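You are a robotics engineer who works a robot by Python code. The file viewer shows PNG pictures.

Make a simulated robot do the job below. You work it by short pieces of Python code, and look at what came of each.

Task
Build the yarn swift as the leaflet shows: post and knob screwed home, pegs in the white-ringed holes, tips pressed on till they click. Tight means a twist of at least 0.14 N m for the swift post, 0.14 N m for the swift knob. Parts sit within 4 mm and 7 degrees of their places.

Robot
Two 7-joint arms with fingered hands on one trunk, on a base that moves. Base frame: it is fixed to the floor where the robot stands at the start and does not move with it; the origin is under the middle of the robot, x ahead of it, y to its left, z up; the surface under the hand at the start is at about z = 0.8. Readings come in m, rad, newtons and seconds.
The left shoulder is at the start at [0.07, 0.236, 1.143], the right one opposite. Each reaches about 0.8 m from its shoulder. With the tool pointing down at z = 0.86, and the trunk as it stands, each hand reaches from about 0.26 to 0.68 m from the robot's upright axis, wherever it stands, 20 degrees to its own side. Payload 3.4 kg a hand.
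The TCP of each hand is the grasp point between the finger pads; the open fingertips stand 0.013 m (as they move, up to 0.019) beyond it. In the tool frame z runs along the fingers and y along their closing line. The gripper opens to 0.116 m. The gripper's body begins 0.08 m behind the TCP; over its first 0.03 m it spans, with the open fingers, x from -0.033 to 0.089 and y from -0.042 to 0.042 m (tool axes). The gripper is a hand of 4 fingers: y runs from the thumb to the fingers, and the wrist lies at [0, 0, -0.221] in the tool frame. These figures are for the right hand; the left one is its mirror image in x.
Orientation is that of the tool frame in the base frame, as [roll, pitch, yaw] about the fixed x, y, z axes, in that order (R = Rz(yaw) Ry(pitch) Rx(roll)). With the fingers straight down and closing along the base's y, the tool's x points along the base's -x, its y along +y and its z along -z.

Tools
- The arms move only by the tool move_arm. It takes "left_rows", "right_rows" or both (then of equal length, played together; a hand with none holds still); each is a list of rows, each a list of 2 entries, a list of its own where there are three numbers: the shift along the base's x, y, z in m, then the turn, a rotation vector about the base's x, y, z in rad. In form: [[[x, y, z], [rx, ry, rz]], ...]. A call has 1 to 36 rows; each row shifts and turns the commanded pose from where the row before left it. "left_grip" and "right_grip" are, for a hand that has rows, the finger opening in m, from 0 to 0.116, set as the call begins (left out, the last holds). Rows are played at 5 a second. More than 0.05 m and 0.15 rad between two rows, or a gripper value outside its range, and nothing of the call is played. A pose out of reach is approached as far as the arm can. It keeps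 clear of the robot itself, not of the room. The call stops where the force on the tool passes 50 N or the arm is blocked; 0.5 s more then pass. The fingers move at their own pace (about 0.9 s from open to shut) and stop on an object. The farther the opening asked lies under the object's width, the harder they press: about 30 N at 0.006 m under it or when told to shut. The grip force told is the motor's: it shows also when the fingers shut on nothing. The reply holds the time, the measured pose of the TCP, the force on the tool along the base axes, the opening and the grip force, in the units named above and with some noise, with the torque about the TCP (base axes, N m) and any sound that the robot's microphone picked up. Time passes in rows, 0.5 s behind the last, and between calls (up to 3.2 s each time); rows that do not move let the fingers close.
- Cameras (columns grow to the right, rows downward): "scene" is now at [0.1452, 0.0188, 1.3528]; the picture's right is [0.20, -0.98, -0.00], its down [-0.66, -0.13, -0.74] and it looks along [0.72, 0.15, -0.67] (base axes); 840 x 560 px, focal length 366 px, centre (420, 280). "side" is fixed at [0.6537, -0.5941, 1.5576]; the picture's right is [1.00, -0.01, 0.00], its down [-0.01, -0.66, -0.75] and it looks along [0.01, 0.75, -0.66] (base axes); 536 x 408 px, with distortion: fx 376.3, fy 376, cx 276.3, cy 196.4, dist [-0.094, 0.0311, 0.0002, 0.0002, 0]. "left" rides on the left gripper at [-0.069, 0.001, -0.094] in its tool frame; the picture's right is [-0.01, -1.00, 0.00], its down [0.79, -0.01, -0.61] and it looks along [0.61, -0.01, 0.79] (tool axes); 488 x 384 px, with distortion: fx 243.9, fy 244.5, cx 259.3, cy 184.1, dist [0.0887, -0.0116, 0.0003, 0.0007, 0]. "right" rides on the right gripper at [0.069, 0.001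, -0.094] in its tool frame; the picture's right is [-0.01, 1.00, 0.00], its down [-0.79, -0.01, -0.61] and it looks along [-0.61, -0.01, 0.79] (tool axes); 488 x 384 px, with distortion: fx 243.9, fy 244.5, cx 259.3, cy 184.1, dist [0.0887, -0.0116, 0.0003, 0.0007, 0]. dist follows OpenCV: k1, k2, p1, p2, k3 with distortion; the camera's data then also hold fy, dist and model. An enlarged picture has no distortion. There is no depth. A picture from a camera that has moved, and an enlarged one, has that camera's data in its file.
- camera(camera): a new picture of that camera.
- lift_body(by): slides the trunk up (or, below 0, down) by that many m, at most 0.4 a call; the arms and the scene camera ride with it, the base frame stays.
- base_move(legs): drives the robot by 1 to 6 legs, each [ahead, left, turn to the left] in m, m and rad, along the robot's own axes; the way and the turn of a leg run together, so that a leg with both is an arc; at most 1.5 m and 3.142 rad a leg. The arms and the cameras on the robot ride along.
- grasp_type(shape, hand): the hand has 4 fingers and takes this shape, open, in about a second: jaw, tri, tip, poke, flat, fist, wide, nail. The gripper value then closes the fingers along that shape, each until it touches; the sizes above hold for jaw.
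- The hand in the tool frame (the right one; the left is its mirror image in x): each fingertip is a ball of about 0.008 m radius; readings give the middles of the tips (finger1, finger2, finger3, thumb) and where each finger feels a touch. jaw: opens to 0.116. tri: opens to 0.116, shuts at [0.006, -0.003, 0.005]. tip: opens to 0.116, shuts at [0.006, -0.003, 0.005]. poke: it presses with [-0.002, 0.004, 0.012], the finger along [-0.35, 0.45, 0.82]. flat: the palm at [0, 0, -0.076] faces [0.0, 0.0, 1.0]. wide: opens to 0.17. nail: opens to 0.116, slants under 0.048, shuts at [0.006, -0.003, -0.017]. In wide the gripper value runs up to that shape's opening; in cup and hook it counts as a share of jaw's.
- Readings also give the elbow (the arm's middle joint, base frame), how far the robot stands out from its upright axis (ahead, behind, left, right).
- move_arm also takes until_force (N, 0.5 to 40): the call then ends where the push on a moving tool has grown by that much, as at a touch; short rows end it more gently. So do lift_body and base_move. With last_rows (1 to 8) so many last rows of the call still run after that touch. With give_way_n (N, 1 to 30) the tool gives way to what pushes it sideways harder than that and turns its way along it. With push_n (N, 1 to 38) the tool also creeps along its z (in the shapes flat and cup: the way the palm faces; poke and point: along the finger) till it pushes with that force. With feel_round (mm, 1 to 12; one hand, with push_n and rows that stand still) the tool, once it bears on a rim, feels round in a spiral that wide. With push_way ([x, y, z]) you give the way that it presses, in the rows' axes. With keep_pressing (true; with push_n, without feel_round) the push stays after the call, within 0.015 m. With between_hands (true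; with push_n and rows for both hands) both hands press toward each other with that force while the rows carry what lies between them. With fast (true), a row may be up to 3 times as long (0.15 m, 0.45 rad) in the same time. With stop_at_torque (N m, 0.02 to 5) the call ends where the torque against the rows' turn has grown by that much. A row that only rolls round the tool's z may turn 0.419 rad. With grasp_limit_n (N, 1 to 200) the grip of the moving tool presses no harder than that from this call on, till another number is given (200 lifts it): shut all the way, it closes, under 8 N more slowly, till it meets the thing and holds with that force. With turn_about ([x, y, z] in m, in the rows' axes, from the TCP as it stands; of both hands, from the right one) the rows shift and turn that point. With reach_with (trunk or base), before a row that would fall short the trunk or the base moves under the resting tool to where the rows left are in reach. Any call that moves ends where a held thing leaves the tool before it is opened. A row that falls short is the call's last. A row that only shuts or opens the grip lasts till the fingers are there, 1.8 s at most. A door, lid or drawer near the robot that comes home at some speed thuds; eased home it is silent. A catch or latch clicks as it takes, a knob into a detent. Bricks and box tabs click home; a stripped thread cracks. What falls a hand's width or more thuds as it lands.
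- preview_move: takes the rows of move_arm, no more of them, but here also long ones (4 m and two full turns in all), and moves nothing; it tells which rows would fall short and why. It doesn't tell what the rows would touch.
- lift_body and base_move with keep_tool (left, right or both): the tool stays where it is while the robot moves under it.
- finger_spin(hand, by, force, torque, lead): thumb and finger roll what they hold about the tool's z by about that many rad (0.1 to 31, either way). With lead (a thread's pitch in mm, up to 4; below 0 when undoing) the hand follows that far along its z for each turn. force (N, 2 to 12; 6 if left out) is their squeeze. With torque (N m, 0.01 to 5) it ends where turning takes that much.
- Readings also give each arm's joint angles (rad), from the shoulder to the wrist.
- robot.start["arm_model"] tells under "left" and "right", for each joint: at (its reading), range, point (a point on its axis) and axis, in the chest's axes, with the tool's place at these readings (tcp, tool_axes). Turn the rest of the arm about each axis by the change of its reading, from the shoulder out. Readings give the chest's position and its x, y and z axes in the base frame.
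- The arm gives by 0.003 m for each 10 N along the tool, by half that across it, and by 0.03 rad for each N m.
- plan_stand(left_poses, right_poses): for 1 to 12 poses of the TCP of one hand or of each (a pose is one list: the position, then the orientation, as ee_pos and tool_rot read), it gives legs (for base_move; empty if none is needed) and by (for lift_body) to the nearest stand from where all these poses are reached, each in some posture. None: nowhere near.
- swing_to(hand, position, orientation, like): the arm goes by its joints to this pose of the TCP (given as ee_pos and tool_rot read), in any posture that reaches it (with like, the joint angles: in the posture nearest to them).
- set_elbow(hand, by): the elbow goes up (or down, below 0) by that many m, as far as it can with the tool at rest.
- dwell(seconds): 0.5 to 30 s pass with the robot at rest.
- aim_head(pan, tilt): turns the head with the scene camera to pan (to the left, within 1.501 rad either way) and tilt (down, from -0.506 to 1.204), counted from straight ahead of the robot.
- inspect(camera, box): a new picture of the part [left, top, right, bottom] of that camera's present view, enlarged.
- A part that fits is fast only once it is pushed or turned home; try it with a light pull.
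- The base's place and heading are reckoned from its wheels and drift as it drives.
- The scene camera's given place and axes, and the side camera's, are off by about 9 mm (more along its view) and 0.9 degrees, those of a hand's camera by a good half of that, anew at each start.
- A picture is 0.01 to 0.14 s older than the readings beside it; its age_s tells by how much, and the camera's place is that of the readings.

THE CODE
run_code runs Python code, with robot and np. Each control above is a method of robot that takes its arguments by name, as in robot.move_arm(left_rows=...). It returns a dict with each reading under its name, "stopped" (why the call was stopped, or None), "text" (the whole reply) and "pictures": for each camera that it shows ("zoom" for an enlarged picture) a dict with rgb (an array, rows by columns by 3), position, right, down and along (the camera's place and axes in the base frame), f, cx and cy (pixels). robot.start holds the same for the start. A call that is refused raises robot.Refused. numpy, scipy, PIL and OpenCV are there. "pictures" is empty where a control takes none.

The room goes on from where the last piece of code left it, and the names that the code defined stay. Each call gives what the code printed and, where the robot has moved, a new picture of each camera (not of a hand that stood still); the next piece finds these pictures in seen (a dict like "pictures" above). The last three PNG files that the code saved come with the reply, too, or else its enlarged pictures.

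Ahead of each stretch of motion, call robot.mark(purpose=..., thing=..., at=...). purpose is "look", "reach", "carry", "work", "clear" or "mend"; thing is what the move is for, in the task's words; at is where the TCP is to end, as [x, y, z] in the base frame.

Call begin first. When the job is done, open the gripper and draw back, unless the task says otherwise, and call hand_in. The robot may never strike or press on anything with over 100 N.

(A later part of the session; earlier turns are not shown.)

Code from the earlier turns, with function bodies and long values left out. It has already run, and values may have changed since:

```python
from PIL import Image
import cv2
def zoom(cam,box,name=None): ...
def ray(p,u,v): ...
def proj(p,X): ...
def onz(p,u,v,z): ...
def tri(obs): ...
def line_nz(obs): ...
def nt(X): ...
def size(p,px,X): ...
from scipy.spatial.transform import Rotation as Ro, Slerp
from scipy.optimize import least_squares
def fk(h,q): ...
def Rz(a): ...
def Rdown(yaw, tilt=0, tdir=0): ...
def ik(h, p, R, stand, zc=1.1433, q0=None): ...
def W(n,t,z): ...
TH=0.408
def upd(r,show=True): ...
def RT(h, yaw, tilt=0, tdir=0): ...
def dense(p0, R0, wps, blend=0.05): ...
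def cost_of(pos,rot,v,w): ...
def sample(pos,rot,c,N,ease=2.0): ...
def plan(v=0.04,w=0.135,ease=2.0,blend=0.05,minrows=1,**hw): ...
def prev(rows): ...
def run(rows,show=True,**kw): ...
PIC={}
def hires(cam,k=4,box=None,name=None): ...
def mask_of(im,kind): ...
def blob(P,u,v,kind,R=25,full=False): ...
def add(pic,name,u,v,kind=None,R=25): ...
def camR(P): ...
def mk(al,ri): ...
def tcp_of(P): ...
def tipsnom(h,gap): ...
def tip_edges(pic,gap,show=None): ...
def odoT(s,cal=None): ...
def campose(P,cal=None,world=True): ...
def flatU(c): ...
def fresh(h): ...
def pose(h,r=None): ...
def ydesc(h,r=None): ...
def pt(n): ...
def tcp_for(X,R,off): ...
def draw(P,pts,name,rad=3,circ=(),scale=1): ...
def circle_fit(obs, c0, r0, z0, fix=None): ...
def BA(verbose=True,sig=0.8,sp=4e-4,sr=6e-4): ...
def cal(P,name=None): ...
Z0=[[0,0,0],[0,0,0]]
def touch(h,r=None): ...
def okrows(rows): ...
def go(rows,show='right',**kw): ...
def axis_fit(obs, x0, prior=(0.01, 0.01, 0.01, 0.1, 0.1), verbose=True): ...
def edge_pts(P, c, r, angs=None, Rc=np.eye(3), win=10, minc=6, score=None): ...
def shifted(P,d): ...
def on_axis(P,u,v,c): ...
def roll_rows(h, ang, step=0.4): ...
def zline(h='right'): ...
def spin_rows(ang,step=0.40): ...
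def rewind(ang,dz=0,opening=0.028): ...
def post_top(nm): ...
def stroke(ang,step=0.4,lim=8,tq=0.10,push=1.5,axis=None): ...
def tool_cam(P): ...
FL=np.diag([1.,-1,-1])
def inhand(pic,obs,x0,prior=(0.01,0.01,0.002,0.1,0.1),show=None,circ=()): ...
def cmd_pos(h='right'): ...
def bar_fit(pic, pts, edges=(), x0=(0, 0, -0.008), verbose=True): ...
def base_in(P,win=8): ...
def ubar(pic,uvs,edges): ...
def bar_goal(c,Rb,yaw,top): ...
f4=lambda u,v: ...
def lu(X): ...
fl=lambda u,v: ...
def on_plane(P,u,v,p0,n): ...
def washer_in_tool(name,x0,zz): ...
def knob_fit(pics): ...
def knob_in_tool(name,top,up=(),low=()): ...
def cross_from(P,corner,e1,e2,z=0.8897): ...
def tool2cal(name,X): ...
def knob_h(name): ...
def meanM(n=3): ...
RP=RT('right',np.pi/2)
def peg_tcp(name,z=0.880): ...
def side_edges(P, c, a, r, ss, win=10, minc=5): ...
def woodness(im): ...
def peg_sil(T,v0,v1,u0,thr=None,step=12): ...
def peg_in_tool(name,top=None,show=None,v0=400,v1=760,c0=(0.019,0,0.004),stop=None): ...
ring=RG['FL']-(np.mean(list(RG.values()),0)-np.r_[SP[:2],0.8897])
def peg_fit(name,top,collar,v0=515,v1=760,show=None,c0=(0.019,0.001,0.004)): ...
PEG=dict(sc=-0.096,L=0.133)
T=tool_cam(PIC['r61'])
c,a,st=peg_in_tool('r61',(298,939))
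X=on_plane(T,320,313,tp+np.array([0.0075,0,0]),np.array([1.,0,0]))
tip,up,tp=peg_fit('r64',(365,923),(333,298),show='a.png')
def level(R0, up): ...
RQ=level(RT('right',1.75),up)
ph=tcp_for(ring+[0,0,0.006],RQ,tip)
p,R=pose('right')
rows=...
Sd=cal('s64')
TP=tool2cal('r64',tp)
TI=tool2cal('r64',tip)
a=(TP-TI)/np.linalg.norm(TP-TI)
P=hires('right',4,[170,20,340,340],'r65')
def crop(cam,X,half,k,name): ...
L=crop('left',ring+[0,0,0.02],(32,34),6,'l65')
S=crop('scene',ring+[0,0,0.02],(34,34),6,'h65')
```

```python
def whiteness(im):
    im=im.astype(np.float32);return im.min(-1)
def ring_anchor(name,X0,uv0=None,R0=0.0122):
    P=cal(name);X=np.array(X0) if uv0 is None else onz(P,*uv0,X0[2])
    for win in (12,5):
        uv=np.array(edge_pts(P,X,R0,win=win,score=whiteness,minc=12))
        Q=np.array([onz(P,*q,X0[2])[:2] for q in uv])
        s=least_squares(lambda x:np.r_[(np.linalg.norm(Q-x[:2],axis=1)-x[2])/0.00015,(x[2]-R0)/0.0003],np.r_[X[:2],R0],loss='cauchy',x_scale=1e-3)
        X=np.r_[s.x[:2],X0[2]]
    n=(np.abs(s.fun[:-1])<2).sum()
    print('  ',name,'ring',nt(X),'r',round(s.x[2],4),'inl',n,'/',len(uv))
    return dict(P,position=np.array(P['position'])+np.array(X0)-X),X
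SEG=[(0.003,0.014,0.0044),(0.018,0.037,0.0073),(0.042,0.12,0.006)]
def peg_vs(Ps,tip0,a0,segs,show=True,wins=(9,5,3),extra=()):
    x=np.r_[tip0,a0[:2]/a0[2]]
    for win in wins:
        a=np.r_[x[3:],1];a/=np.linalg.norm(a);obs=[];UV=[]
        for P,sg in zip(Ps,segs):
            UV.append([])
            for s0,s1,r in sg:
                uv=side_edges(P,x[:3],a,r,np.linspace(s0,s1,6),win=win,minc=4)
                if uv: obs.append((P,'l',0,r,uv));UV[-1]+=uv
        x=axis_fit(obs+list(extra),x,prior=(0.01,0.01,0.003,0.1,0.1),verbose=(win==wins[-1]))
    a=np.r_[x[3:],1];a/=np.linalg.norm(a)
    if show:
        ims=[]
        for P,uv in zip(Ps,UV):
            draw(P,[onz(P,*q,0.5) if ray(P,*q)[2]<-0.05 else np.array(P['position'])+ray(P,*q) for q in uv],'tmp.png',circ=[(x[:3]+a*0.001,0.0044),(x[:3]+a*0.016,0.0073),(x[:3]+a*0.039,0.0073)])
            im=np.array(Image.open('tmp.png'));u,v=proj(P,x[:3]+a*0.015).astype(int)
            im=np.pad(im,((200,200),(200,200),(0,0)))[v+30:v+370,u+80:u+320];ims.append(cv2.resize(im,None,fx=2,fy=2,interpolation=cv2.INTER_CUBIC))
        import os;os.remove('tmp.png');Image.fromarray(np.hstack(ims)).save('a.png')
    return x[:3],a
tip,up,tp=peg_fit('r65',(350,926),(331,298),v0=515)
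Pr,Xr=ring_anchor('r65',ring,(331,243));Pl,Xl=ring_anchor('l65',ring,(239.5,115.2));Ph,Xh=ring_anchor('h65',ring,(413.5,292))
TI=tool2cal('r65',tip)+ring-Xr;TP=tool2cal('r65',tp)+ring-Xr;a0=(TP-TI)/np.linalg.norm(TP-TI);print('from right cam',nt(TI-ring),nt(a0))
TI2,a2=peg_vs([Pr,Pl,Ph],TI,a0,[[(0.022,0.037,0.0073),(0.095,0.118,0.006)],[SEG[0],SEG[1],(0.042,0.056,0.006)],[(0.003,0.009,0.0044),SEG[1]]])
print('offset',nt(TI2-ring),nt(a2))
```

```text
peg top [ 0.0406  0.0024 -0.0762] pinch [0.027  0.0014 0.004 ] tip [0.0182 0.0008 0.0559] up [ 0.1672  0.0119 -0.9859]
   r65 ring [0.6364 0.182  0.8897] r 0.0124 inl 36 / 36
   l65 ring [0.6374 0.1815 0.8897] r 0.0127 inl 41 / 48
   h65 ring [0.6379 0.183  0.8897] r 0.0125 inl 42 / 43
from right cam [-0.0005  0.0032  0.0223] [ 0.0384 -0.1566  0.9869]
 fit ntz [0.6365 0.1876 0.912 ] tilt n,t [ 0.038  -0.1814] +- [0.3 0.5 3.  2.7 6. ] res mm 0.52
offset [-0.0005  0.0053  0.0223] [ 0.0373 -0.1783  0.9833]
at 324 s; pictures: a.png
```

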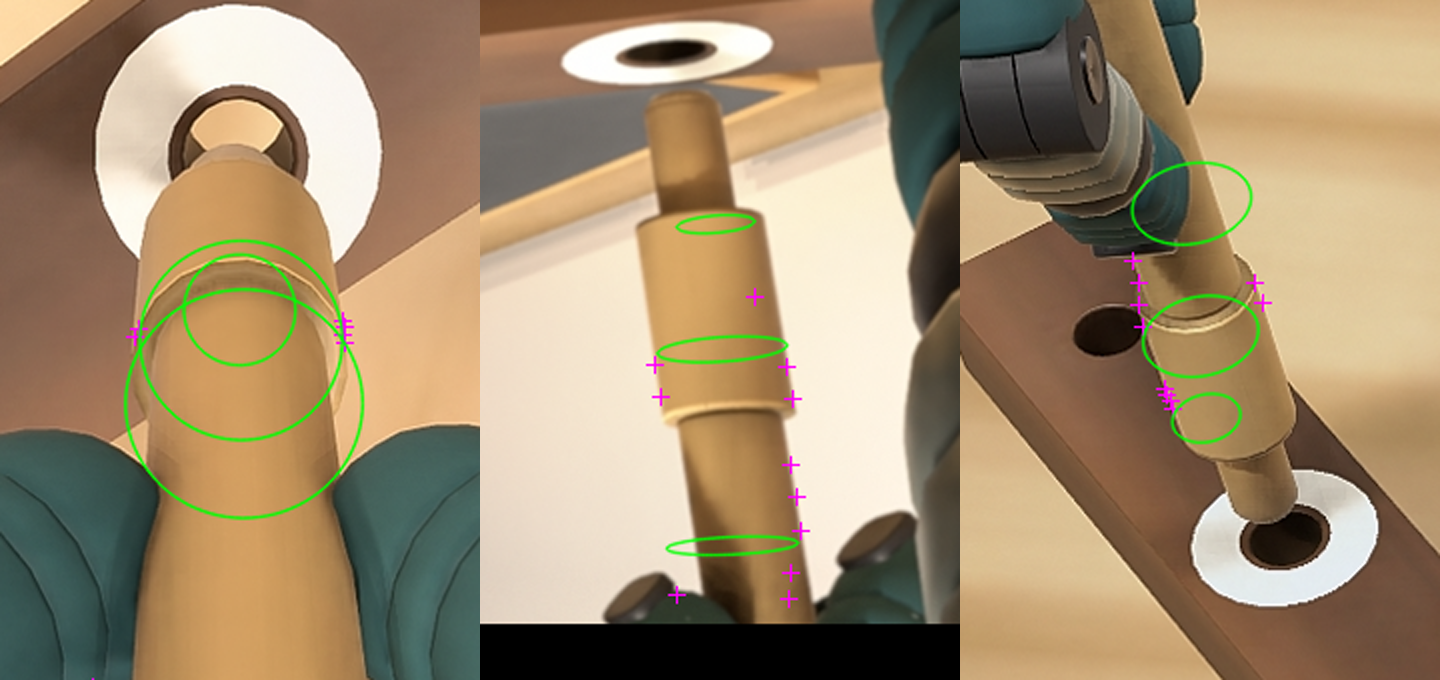

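```python
def peg_fit(name,top,collar,ztop=0.0609,zs=0.0004,show=None):
    T=tool_cam(PIC[name]);tp=onz(T,*top,ztop);cc=onz(T,*collar,ztop+PEG['sc'])-[0.0075,0,0];a=tp-cc;a/=a[2];x=np.r_[tp,a[:2]]
    for win in (6,3):
        a=np.r_[x[3:],1];a/=np.linalg.norm(a)
        uv=side_edges(T,x[:3],a,0.006,np.linspace(-0.045,-0.015,10),win=win,minc=4)
        uc=side_edges(T,x[:3],a,0.0073,np.linspace(-0.114,-0.100,5),win=win,minc=4)
        obs=[(T,'l',0,0.006,uv),(T,'p',0,0,[top]*4),(T,'c',PEG['sc'],0.0075,[collar]*6)]+([(T,'l',0,0.0073,uc)] if uc else [])
        x=axis_fit(obs,np.r_[x[:2],ztop,x[3:]],prior=(0.01,0.01,zs,0.1,0.1),verbose=False)
    a=np.r_[x[3:],1];a/=np.linalg.norm(a);tp=x[:3]
    pin=tp+a*(-0.004-tp[2])/a[2];tip=tp-a*PEG['L']
    print(' peg top',FL@tp,'pinch',FL@pin,'tip',FL@tip,'up',FL@a,len(uv),len(uc))
    if show:
        Rc=Ro.align_vectors([a],[[0,0,1]])[0].as_matrix()
        draw(T,[onz(T,*q,-0.1) for q in uv+uc],show,circ=[(tp,0.0021,Rc),(tp+a*PEG['sc'],0.0075,Rc),(tip+a*0.001,0.0044,Rc)])
    return FL@tip,FL@a,FL@tp
peg_fit('r64',(365,923),(333,298))
tip,up,tp=peg_fit('r65',(350,926),(331,298))
TI=tool2cal('r65',tip)+ring-Xr;TP=tool2cal('r65',tp)+ring-Xr;a0=(TP-TI)/np.linalg.norm(TP-TI);print('from right cam',nt(TI-ring),nt(a0))
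TI2,a2=peg_vs([Pr,Pl,Ph],TI,a0,[[(0.022,0.035,0.0073),(0.090,0.118,0.006)],[SEG[0],SEG[1],(0.042,0.056,0.006)],[(0.003,0.009,0.0044),SEG[1]]],extra=[(Pl,'p',0,0,[(247,139.5)]*2)])
print('offset',nt(TI2-ring),nt(a2))
```

```text
peg top [ 0.02    0.0031 -0.061 ] pinch [0.0198 0.0016 0.004 ] tip [ 0.0195 -0.      0.0729] up [ 0.0042  0.0231 -0.9997] 20 8
 peg top [ 0.0201  0.0022 -0.0612] pinch [0.0198 0.0011 0.004 ] tip [ 0.0196 -0.0001  0.0728] up [ 0.0037  0.0168 -0.9999] 20 10
from right cam [0.0001 0.0019 0.0054] [0.0055 0.0037 1.    ]
 fit ntz [0.6373 0.1835 0.8963] tilt n,t [0.0045 0.0092] +- [0.1 0.1 0.1 1.6 2.1] res mm 0.28
offset [0.0003 0.0012 0.0066] [0.0045 0.0092 0.9999]
at 324 s; pictures: a.png
```

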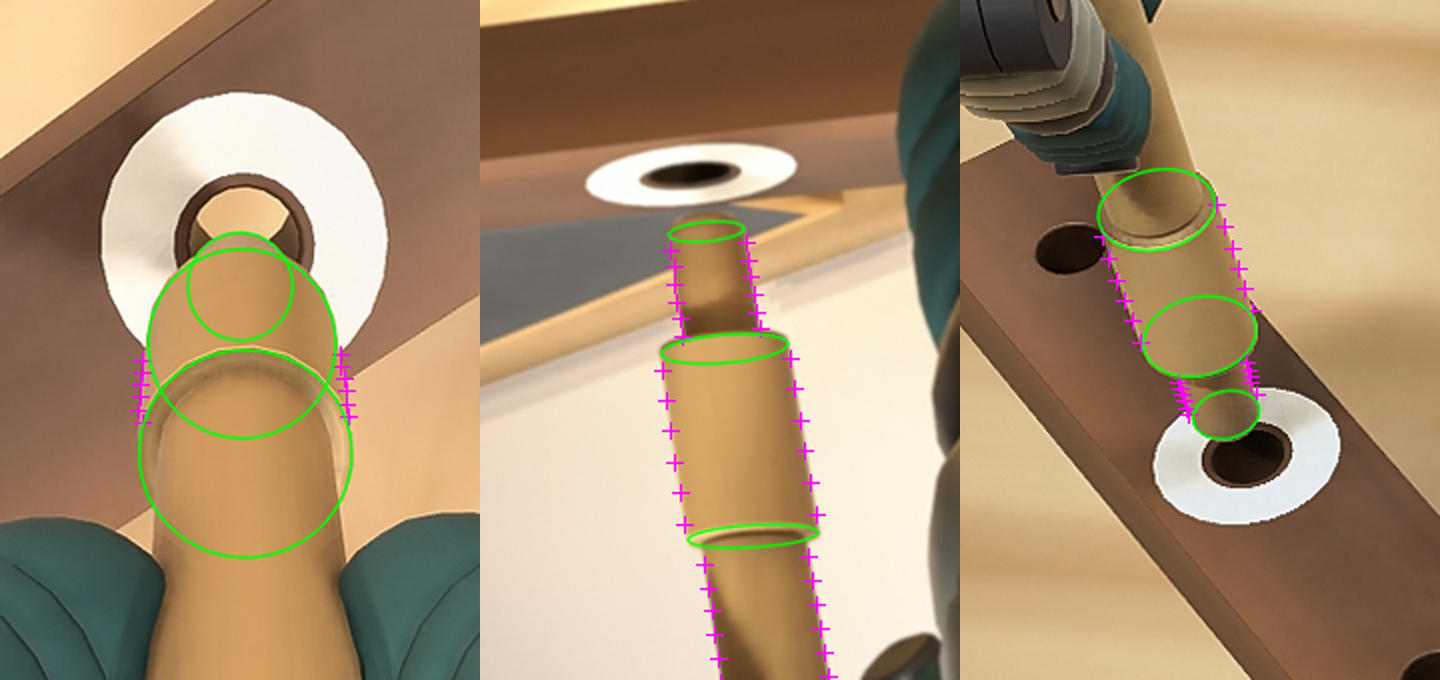

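```python
def lower_rows(d,depth,step=0.002):
    n=int(np.ceil(depth/step))
    return {'right_rows':[[list(np.array(d)*0.8+[0,0,-0.0008]),[0,0,0]],[list(np.array(d)*0.2+[0,0,-0.0012]),[0,0,0]]]+[[[0,0,-(depth-0.002)/n],[0,0,0]]]*n}
d=ring-TI2;d[2]=0
p0=pose('right')[0]
r=go(lower_rows(d,0.024),until_force=3.0);touch('right')
print('sank',(p0-pose('right')[0]))
P=hires('right',4,[170,20,340,340],'r66');Image.fromarray(P['rgb']).save('a.png')
L=crop('left',ring+[0,0,0.01],(32,34),6,'l66');Image.fromarray(cv2.resize(L['rgb'],None,fx=2,fy=2,interpolation=cv2.INTER_CUBIC)).save('b.png')
```

```text
rows 14
t 326.6 stopped: stopped in row 12 (right hand): the force on the tool changed by as much as was asked; the commanded pose now lies on the row's line, as far along as the tool got
  >> right joints allow a turn about the tool's z of: [1.92, -4.014] | heard: thud | stopped in row 12 (right hand): the force on the tool changed by as much as was asked; the commanded pose now lies on the row's line, as far along as the tool got
  right ntz [0.6338 0.201  0.9519] ytilt [ 1.747 -0.017 -0.01 ] F [0.0, -0.2, 0.0] M [-0.01, -0.01, 0.03] gap 0.0012 grip 7.9 q [ 1.53 -0.05 -1.38  0.78 -1.72  1.69  1.06]
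  tips [[0.0196, 0.0071, 0.0016], [-0.0189, 0.0053, 0.0049], [-0.0185, -0.0061, 0.0054], [0.019, -0.006, 0.0031]] | []
sank [-0.0008  0.0025  0.0158]
at 327 s; pictures: scene, right, side, a.png, b.png
```

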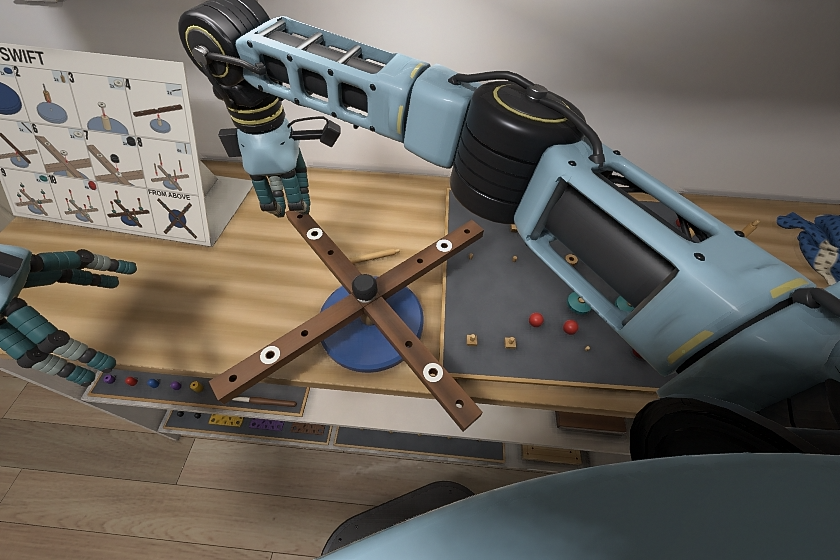

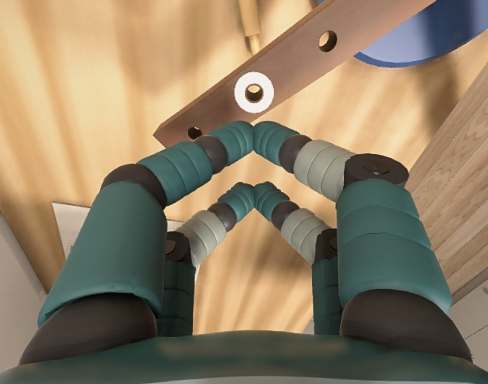

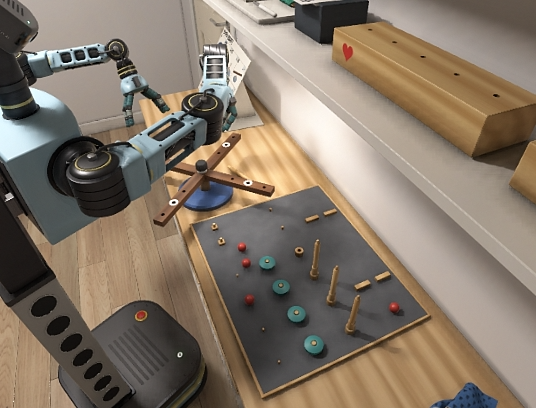

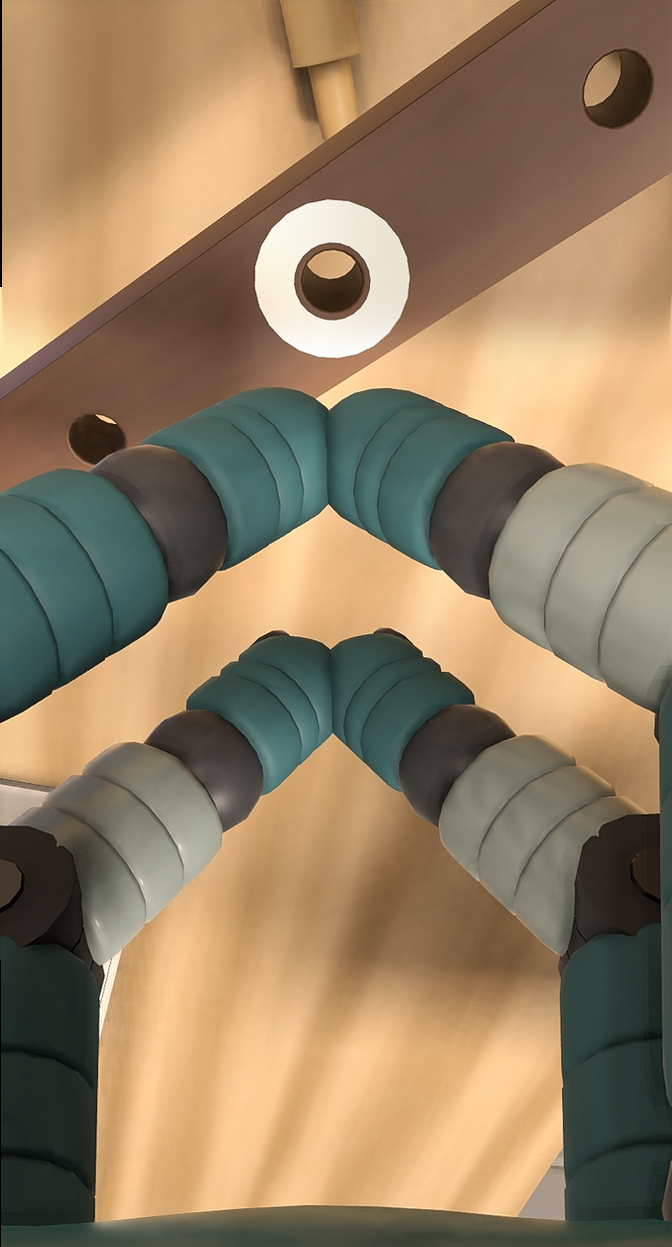

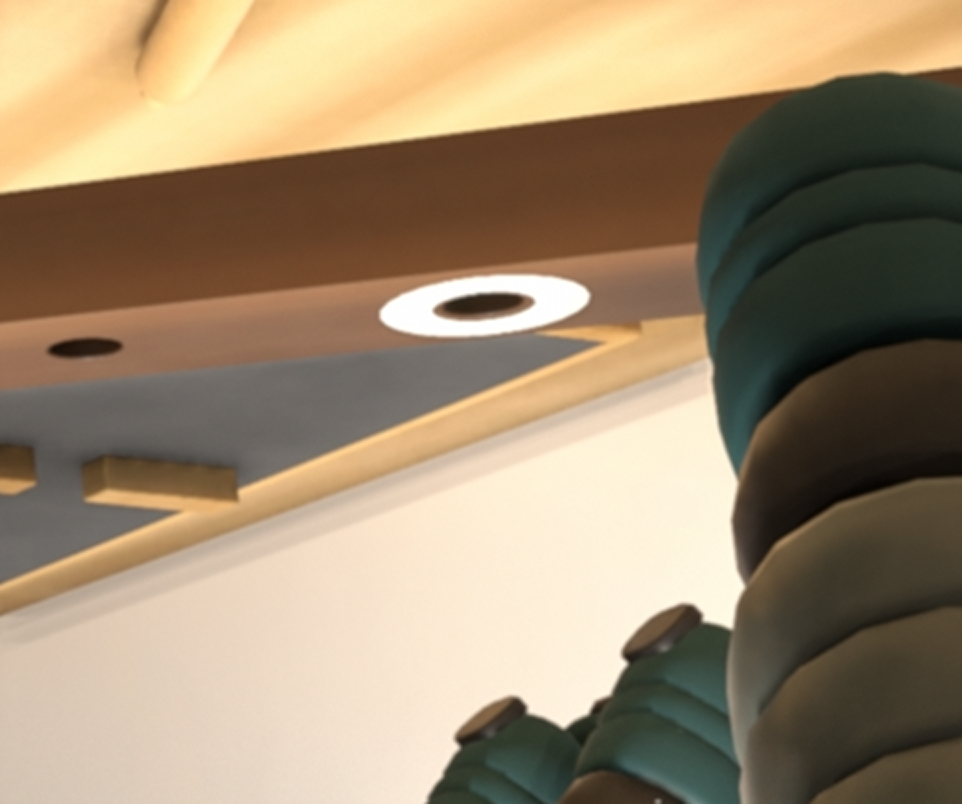

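```python
Pr6,Xr6=ring_anchor('r66',ring,(332,279))
TI6=tool2cal('r66',tip)+ring-Xr6;print('tip would be at',nt(TI6-ring))
S=hires('scene',6,[320,225,430,290],'h66');Image.fromarray(S['rgb']).save('a.png')
L=hires('left',4,[250,120,390,230],'l67');Image.fromarray(L['rgb']).save('b.png')
P=hires('right',3,[170,0,340,140],'r67');Image.fromarray(P['rgb']).save('c.png')
print(robot.start['arm_model']['right'])
```

```text
r66 ring [0.6363 0.1805 0.8897] r 0.0125 inl 48 / 48
tip would be at [ 0.0002  0.0008 -0.0105]
{'at': [1.61216, 0.4311, -1.15087, 1.23308, -1.68861, 1.99264, 2.35602], 'range': [[-1.15192, 2.96706], [-0.40143, 2.56563], [-2.56563, 2.56563], [0.03491, 2.51327], [-2.86234, 2.86234], [-2.00713, 2.00713], [-3.00197, 3.00197]], 'point': [[0.0665, -0.1696, 0.0002], [0.0665, -0.2365, 0.0002], [0.141, -0.2708, 0.0035], [0.3252, -0.327, 0.0234], [0.4088, -0.2836, 0.0606], [0.5416, -0.1507, 0.146], [0.5419, -0.1506, 0.091]], 'axis': [[0.0, -1.0, -0.0003], [0.0443, 0.0003, -0.999], [0.9076, -0.4178, 0.0402], [-0.2106, -0.3706, 0.9046], [0.6433, 0.6442, 0.4137], [-0.7062, 0.708, -0.0043], [0.0063, 0.0003, -1.0]], 'slides': [False, False, False, False, False, False, False], 'tcp': [0.5429, -0.1506, -0.0754], 'tool_axes': [[-1.0, 0.0012, -0.0063], [0.0012, 1.0, 0.0003], [0.0063, 0.0003, -1.0]]}
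at 327 s; pictures: a.png, b.png, c.png
```

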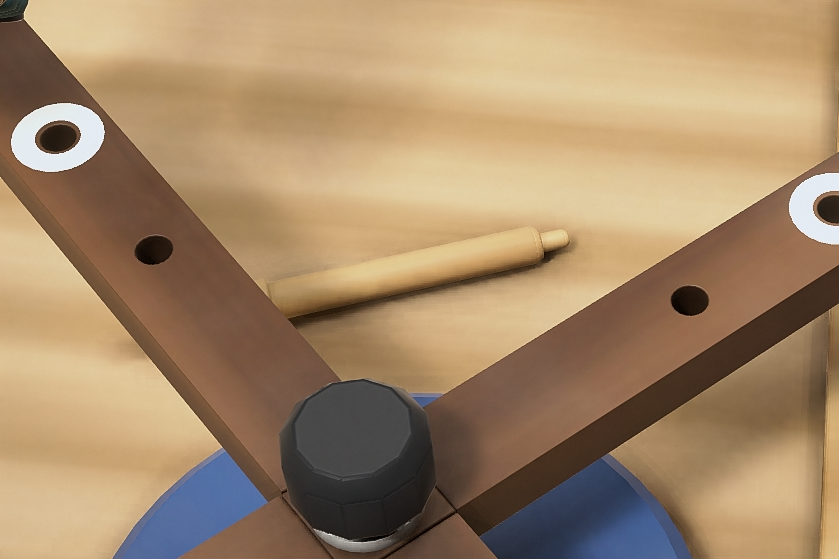

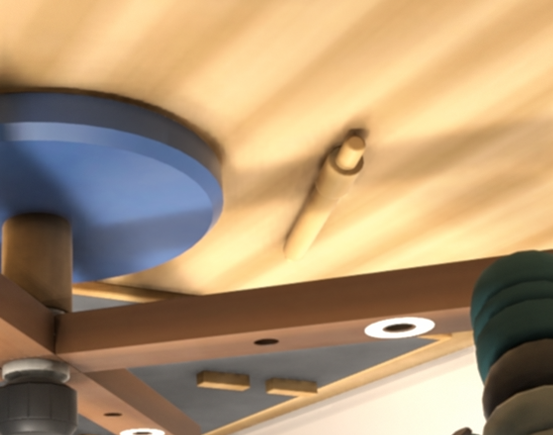

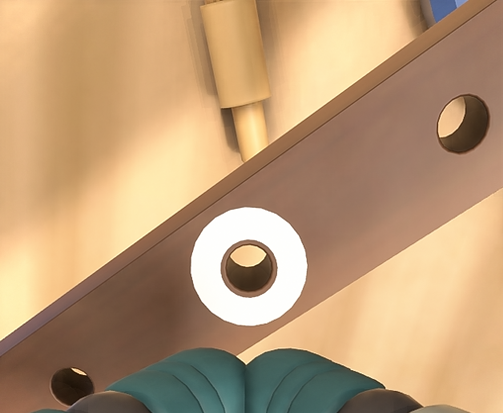

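```python
Sh=cal('h66');Ll=cal('l67');Rr=cal('r67')
pin_end,e=tri([(Sh,568,237.5),(Ll,291,262)]);print(nt(pin_end),e)
colb,e=tri([(Rr,246,100),(Ll,345,161)]);print(nt(colb),e)
for z in (0.806,0.808,0.810):
    print(z,nt(onz(Sh,568,237.5,z)),nt(onz(Sh,272,300,z)),nt(onz(Rr,246,100,z)),nt(onz(Ll,355,142,z)))
u=pin_end-colb;u[2]=0;u/=np.linalg.norm(u)
e1=np.cross(u,[0,0,1]);Rc=np.c_[e1,[0,0,1],u]
def fit_lying(x0):
    x=x0.copy()
    for win in (8,4):
        tp=x[:3];a=np.array([np.cos(x[3]),np.sin(x[3]),x[4]]);a/=np.linalg.norm(a);D=[]
        for P,segs in ((Sh,[(-0.085,-0.016,0.006)]),(Ll,[(-0.06,-0.016,0.006),(-0.115,-0.098,0.0073)]),(Rr,[(-0.115,-0.098,0.0073),(-0.13,-0.122,0.0044)])):
            for s0,s1,r in segs:
                for q in side_edges(P,tp,a,r,np.linspace(s0,s1,8),win=win,minc=3): D.append((np.array(P['position']),ray(P,*q),r))
        def f(x):
            a=np.array([np.cos(x[3]),np.sin(x[3]),x[4]]);a/=np.linalg.norm(a)
            e=[abs(np.cross(d,a)@(x[:3]-o))/np.linalg.norm(np.cross(d,a))-r for o,d,r in D]
            e+=list(3*np.cross(ray(Sh,568,237.5),x[:3]-Sh['position']))
            return np.r_[np.array(e)/0.0005,(x[4]+0.015)/0.005]
        x=least_squares(f,x,loss='soft_l1',x_scale=[1e-3]*3+[.01]*2).x
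    return x
x=fit_lying(np.r_[onz(Sh,568,237.5,0.808),np.arctan2(u[1],u[0]),-0.015])
LY=x;aY=np.array([np.cos(x[3]),np.sin(x[3]),x[4]]);print(nt(x[:3]),nt(x[:3]-aY*0.134),x[3]-TH)
draw(Sh,[x[:3],x[:3]-aY*0.095],'a.png');draw(Ll,[x[:3],x[:3]-aY*0.095,x[:3]-aY*0.134],'b.png');draw(Rr,[x[:3]-aY*0.118,x[:3]-aY*0.095,x[:3]-aY*0.134],'c.png')
```

```text
[0.6808 0.0498 0.8077] [0.0010121566041109207, 0.0010121566041107386]
[0.6394 0.1584 0.8076] [0.0004280456821343541, 0.0004280456821344555]
0.806 [0.681  0.0497 0.806 ] [0.6499 0.1379 0.806 ] [0.639  0.1583 0.806 ] [0.6354 0.1721 0.806 ]
0.808 [0.6794 0.0495 0.808 ] [0.6484 0.1373 0.808 ] [0.639  0.1581 0.808 ] [0.633  0.1751 0.808 ]
0.81 [0.6777 0.0493 0.81  ] [0.6468 0.1368 0.81  ] [0.6391 0.1579 0.81  ] [0.6305 0.1782 0.81  ]
[0.6795 0.0495 0.8077] [0.6329 0.1751 0.809 ] -1.215906196379834
at 327 s; pictures: a.png, b.png, c.png
```

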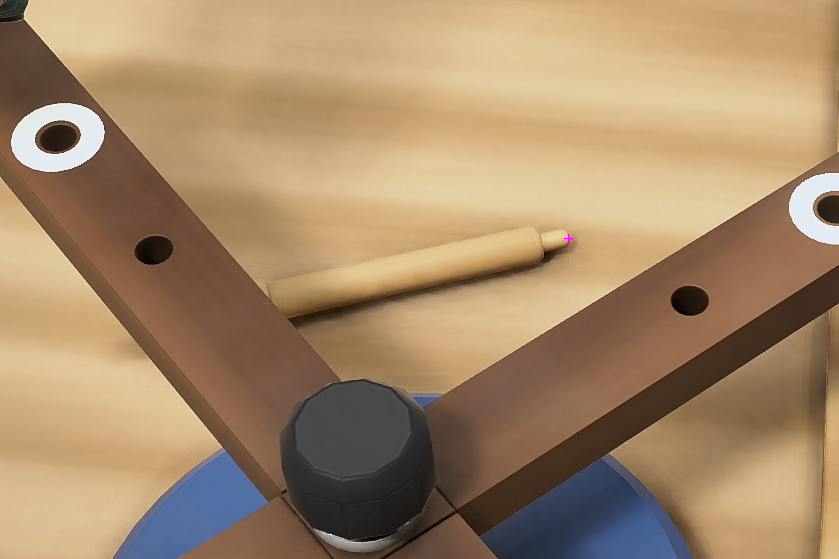

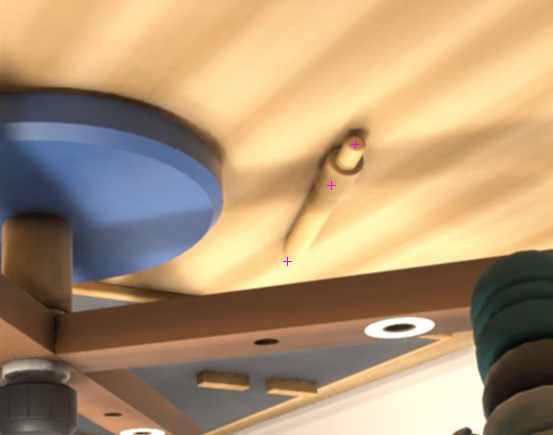

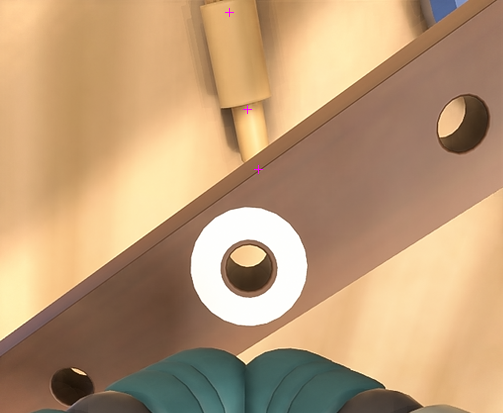

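```python
pg=peg_tcp('peg2',0.8715);print(nt(pg))
robot.mark(purpose='reach',thing='peg 2',at=[float(pg[0]),float(pg[1]),0.867])
p,R=pose('right')
rows=plan(v=0.042,w=0.125,right=[(W(0.655,-0.14,0.945),RP,0.06),(pg+W(0,0.035,0.006),RP,0.025),(pg,RP)])
go(rows,right_grip=0.036);touch('right')
P=hires('right',4,[170,20,340,350],'r68');c,a,st=peg_in_tool('r68',v0=420,v1=820,show='a.png')
```

```text
[ 0.6677 -0.3249  0.8715]
rows 15
t 330.5 stopped: None
  >> right joints allow a turn about the tool's z of: [2.269, -3.491]
  right ntz [ 0.667  -0.3249  0.8716] ytilt [1.575 0.002 0.001] F [0.2, -0.4, -0.3] M [0.01, -0.03, 0.01] gap 0.0363 grip 0.1 q [ 1.14  1.63 -1.31  1.81 -1.59  1.4   0.6 ]
  tips [[0.0192, 0.0259, 0.005], [-0.0189, 0.026, 0.0056], [-0.0186, -0.0258, 0.0038], [0.0192, -0.0252, 0.0041]] | []
 peg in tool [0.0186 0.     0.004 ] up [-0.0018 -0.0003 -1.    ] top s 0.0642 n 68 res mm [0.01 0.01 0.02]
at 330 s; pictures: scene, right, side, a.png
```

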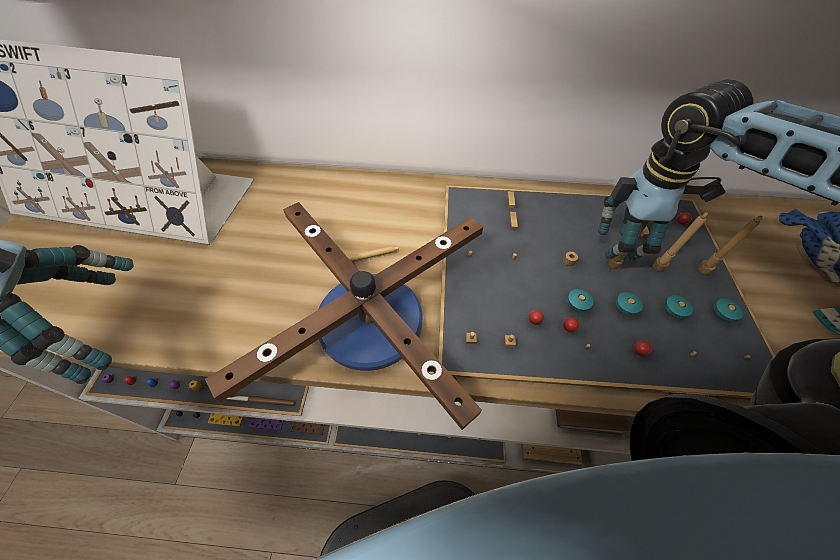

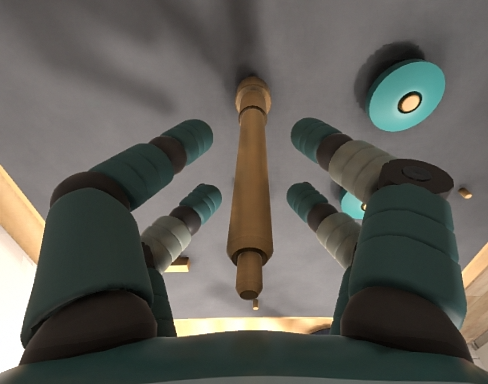

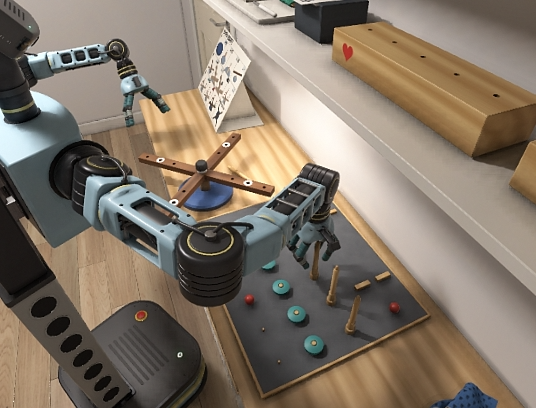

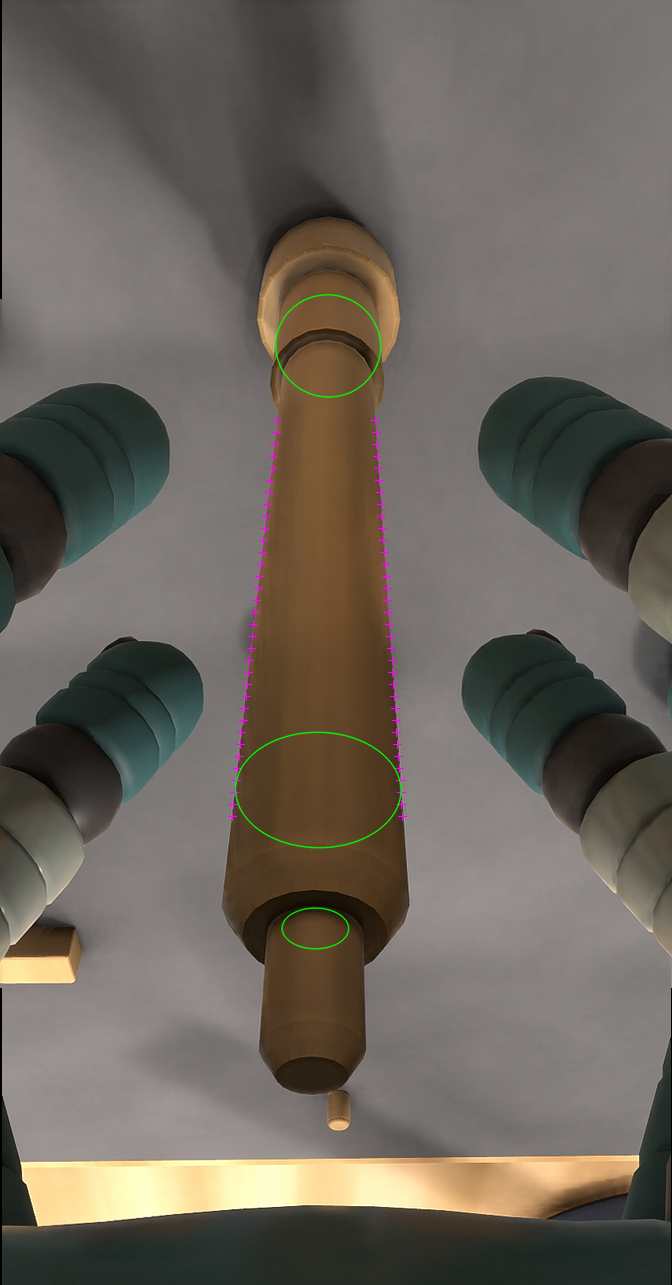

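```python
c,a,st=peg_in_tool('r68',(312,1075),v0=420,v1=820);print('top',c+a*st)
r=go({'right_rows':[[[0,0,-0.002],[0,0,0]]]+[[[0,0,-0.0012],[0,0,0]]]*10},until_force=2.0);touch('right')
P=hires('right',4,[170,20,340,350],'r69');c,a,st=peg_in_tool('r69',v0=440,v1=850,show='a.png')
```

```text
peg in tool [0.0186 0.     0.004 ] up [-0.0018 -0.0003 -1.    ] top s 0.0738 n 68 res mm [0.01 0.01 0.02]
top [ 0.0185 -0.     -0.0698]
rows 11
t 333.2 stopped: stopped in row 11 (right hand): the force on the tool changed by as much as was asked; the commanded pose now lies on the row's line, as far along as the tool got
  >> right joints allow a turn about the tool's z of: [2.269, -3.491] | stopped in row 11 (right hand): the force on the tool changed by as much as was asked; the commanded pose now lies on the row's line, as far along as the tool got
  right ntz [ 0.6682 -0.3258  0.8614] ytilt [ 1.572  0.004 -0.002] F [0.1, 0.5, 1.3] M [-0.04, -0.01, -0.03] gap 0.0363 grip 0.0 q [ 1.12  1.63 -1.32  1.8  -1.6   1.37  0.59]
  tips [[0.0192, 0.0259, 0.005], [-0.0189, 0.026, 0.0056], [-0.0186, -0.0258, 0.0038], [0.0192, -0.0252, 0.0041]] | []
 peg in tool [0.0182 0.0007 0.004 ] up [-0.0237 -0.0011 -0.9997] top s 0.0642 n 70 res mm [0.03 0.1  0.93]
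at 333 s; pictures: scene, right, side, a.png
```

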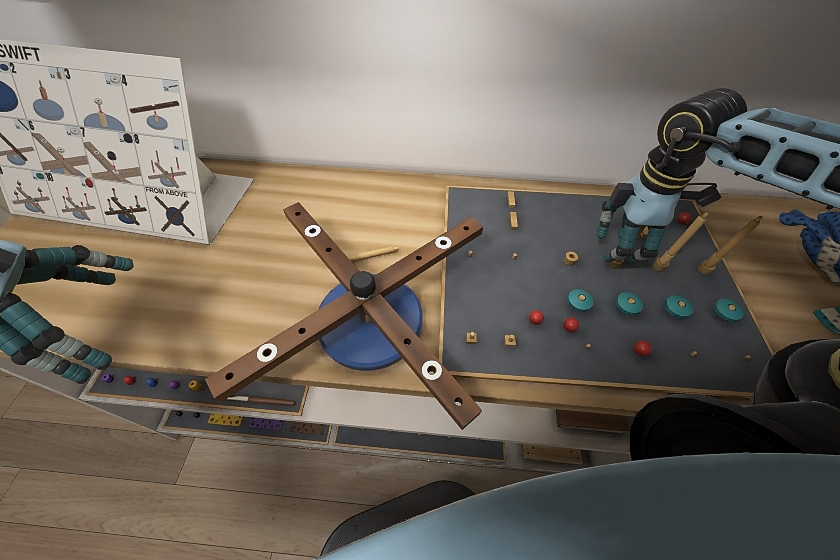

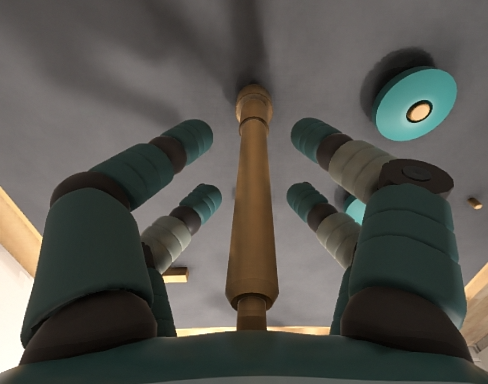

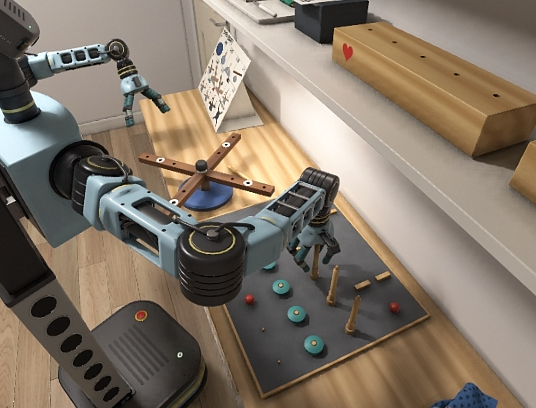

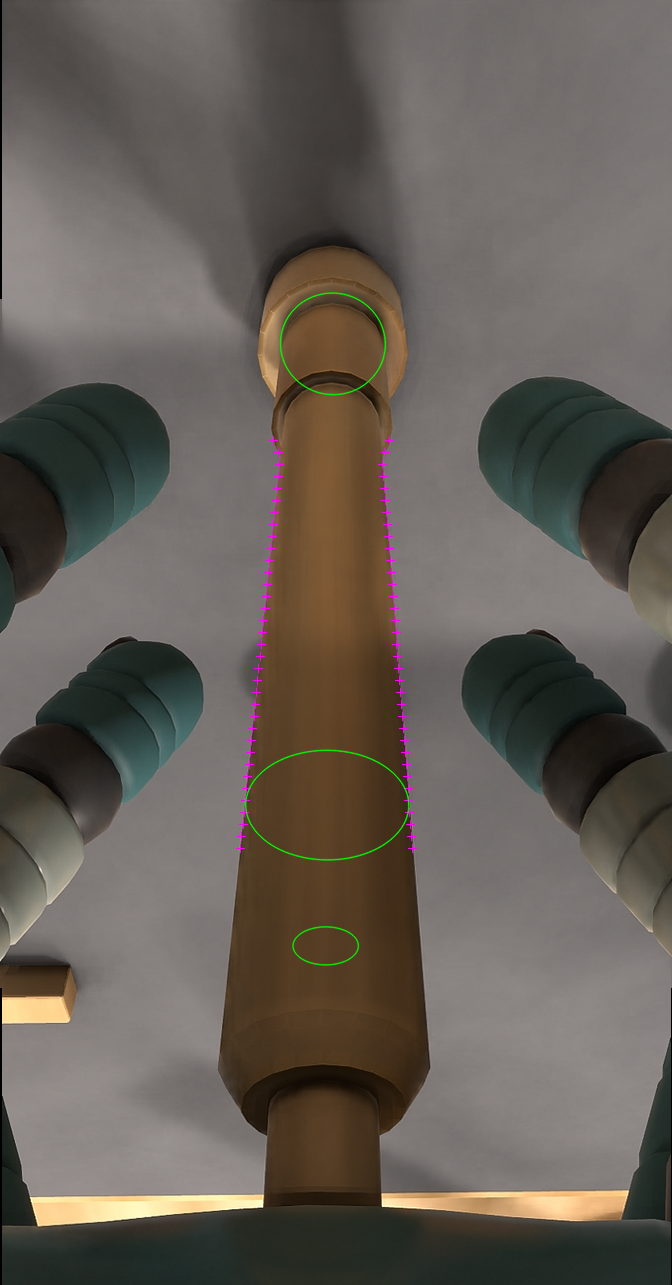

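```python
c,a,st=peg_in_tool('r69',v0=475,v1=1000)
p,R=pose('right');d=R@np.array([c[0]-0.019,c[1]-0.0003,0])+[0,0,0.0008];print(nt(d))
r=run({'right_rows':[[list(d),[0,0,0]],Z0]},'right',right_grip=0.022)
P=hires('right',4,[170,20,340,350],'r70');c,a,st=peg_in_tool('r70',v0=520,v1=1000,show='a.png')
```

```text
peg in tool [0.0172 0.0006 0.004 ] up [-0.0009 -0.0002 -1.    ] top s 0.0642 n 88 res mm [0.   0.01 0.01]
[-0.0003  0.0018  0.0008]
t 334.2 stopped: None
  >> right joints allow a turn about the tool's z of: [2.269, -3.491]
  right ntz [ 0.6668 -0.3249  0.8613] ytilt [ 1.572  0.004 -0.002] F [0.0, -0.8, 1.4] M [-0.02, -0.03, -0.02] gap 0.0236 grip 0.0 q [ 1.12  1.62 -1.32  1.8  -1.6   1.37  0.6 ]
 peg in tool [0.0187 0.0004 0.004 ] up [-0.0183  0.0024 -0.9998] top s 0.0642 n 80 res mm [0.01 0.01 0.04]
at 334 s; pictures: scene, right, side, a.png
```

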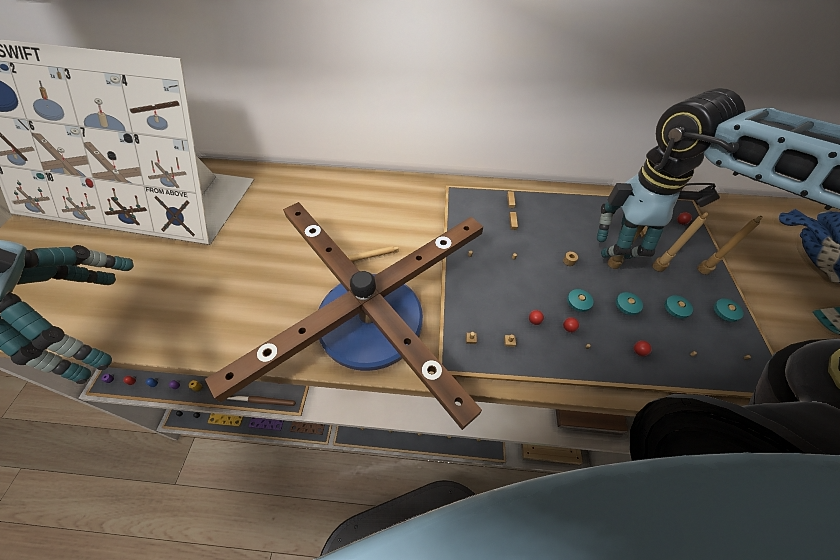

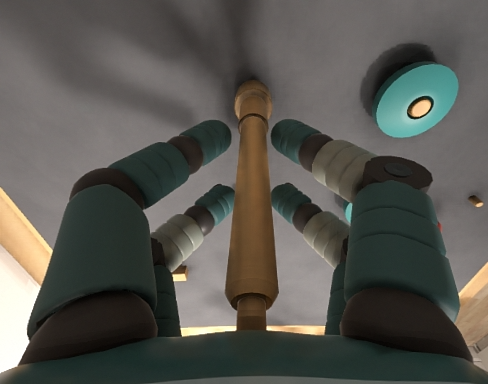

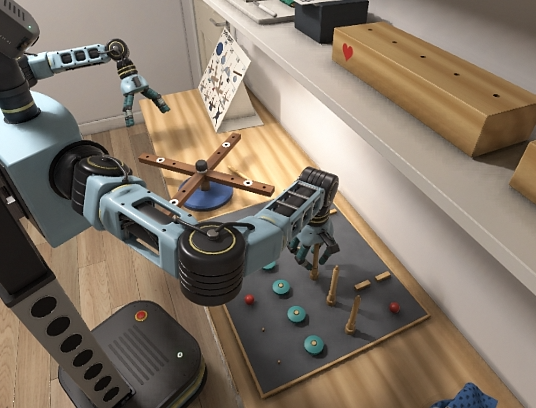

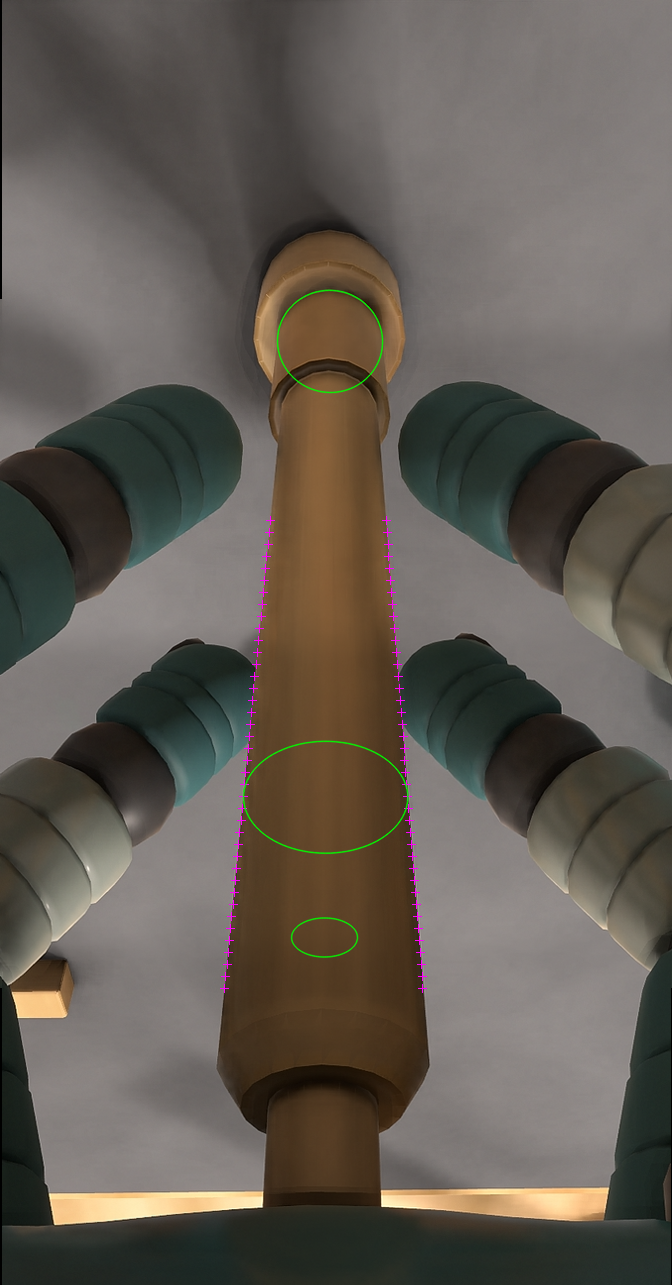

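```python
r=run({'right_rows':[Z0]*8},'right',right_grip=0.0,grasp_limit_n=10);touch('right')
P=hires('right',4,[170,20,340,350],'r71');c,a,st=peg_in_tool('r71',v0=520,v1=1000)
p,R=pose('right')
if abs(c[0]-0.019)<0.0015 and not r['stopped']:
    robot.mark(purpose='carry',thing='peg 2',at=[float(ring[0]),float(ring[1]),0.93])
    r=go(plan(v=0.018,right=[(p+[0,0,0.04],R,0.015),(p+W(-0.003,0.025,0.07),R)]));touch('right')
    P=hires('right',4,[170,20,340,350],'r72');c,a,st=peg_in_tool('r72',v0=520,v1=1000,show='a.png')
```

```text
t 336.6 stopped: None
  >> right joints allow a turn about the tool's z of: [2.269, -3.491]
  right ntz [ 0.6671 -0.325   0.8613] ytilt [1.572 0.004 0.   ] F [1.5, 0.6, -0.1] M [0.04, 0.0, 0.03] gap 0.0045 grip 10.2 q [ 1.12  1.62 -1.32  1.8  -1.6   1.37  0.6 ]
  tips [[0.0189, 0.0126, 0.0037], [-0.0184, 0.0053, 0.0035], [-0.0185, -0.006, 0.0031], [0.0187, -0.0104, 0.0042]] | ['right_mean force: [0.1, 0.0, 0.84]', 'right_touch: [[0.0181, 0.007, 0.0034], -, -, [0.0195, -0.0038, 0.0041]]']
 peg in tool [0.0188 0.0008 0.004 ] up [-0.0201 -0.     -0.9998] top s 0.0642 n 80 res mm [0.01 0.04 0.11]
rows 7
t 338.5 stopped: None
  >> right joints allow a turn about the tool's z of: [2.269, -3.665]
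  right ntz [ 0.6656 -0.2972  0.9332] ytilt [ 1.572  0.004 -0.002] F [-0.6, -0.5, 0.5] M [-0.01, 0.0, -0.03] gap 0.0044 grip 10.0 q [ 1.2   1.61 -1.18  1.87 -1.56  1.59  0.68]
  tips [[0.0189, 0.0126, 0.0037], [-0.0184, 0.0053, 0.0035], [-0.0185, -0.006, 0.0031], [0.0187, -0.0104, 0.0042]] | ['right_touch: [[0.0186, 0.0077, 0.0037], -, -, [0.0191, -0.0052, 0.0045]]']
 peg in tool [0.0179 0.0008 0.004 ] up [ 0.0051 -0.0003 -1.    ] top s 0.0642 n 80 res mm [0.05 0.11 8.47]
at 338 s; pictures: scene, right, side, a.png
```

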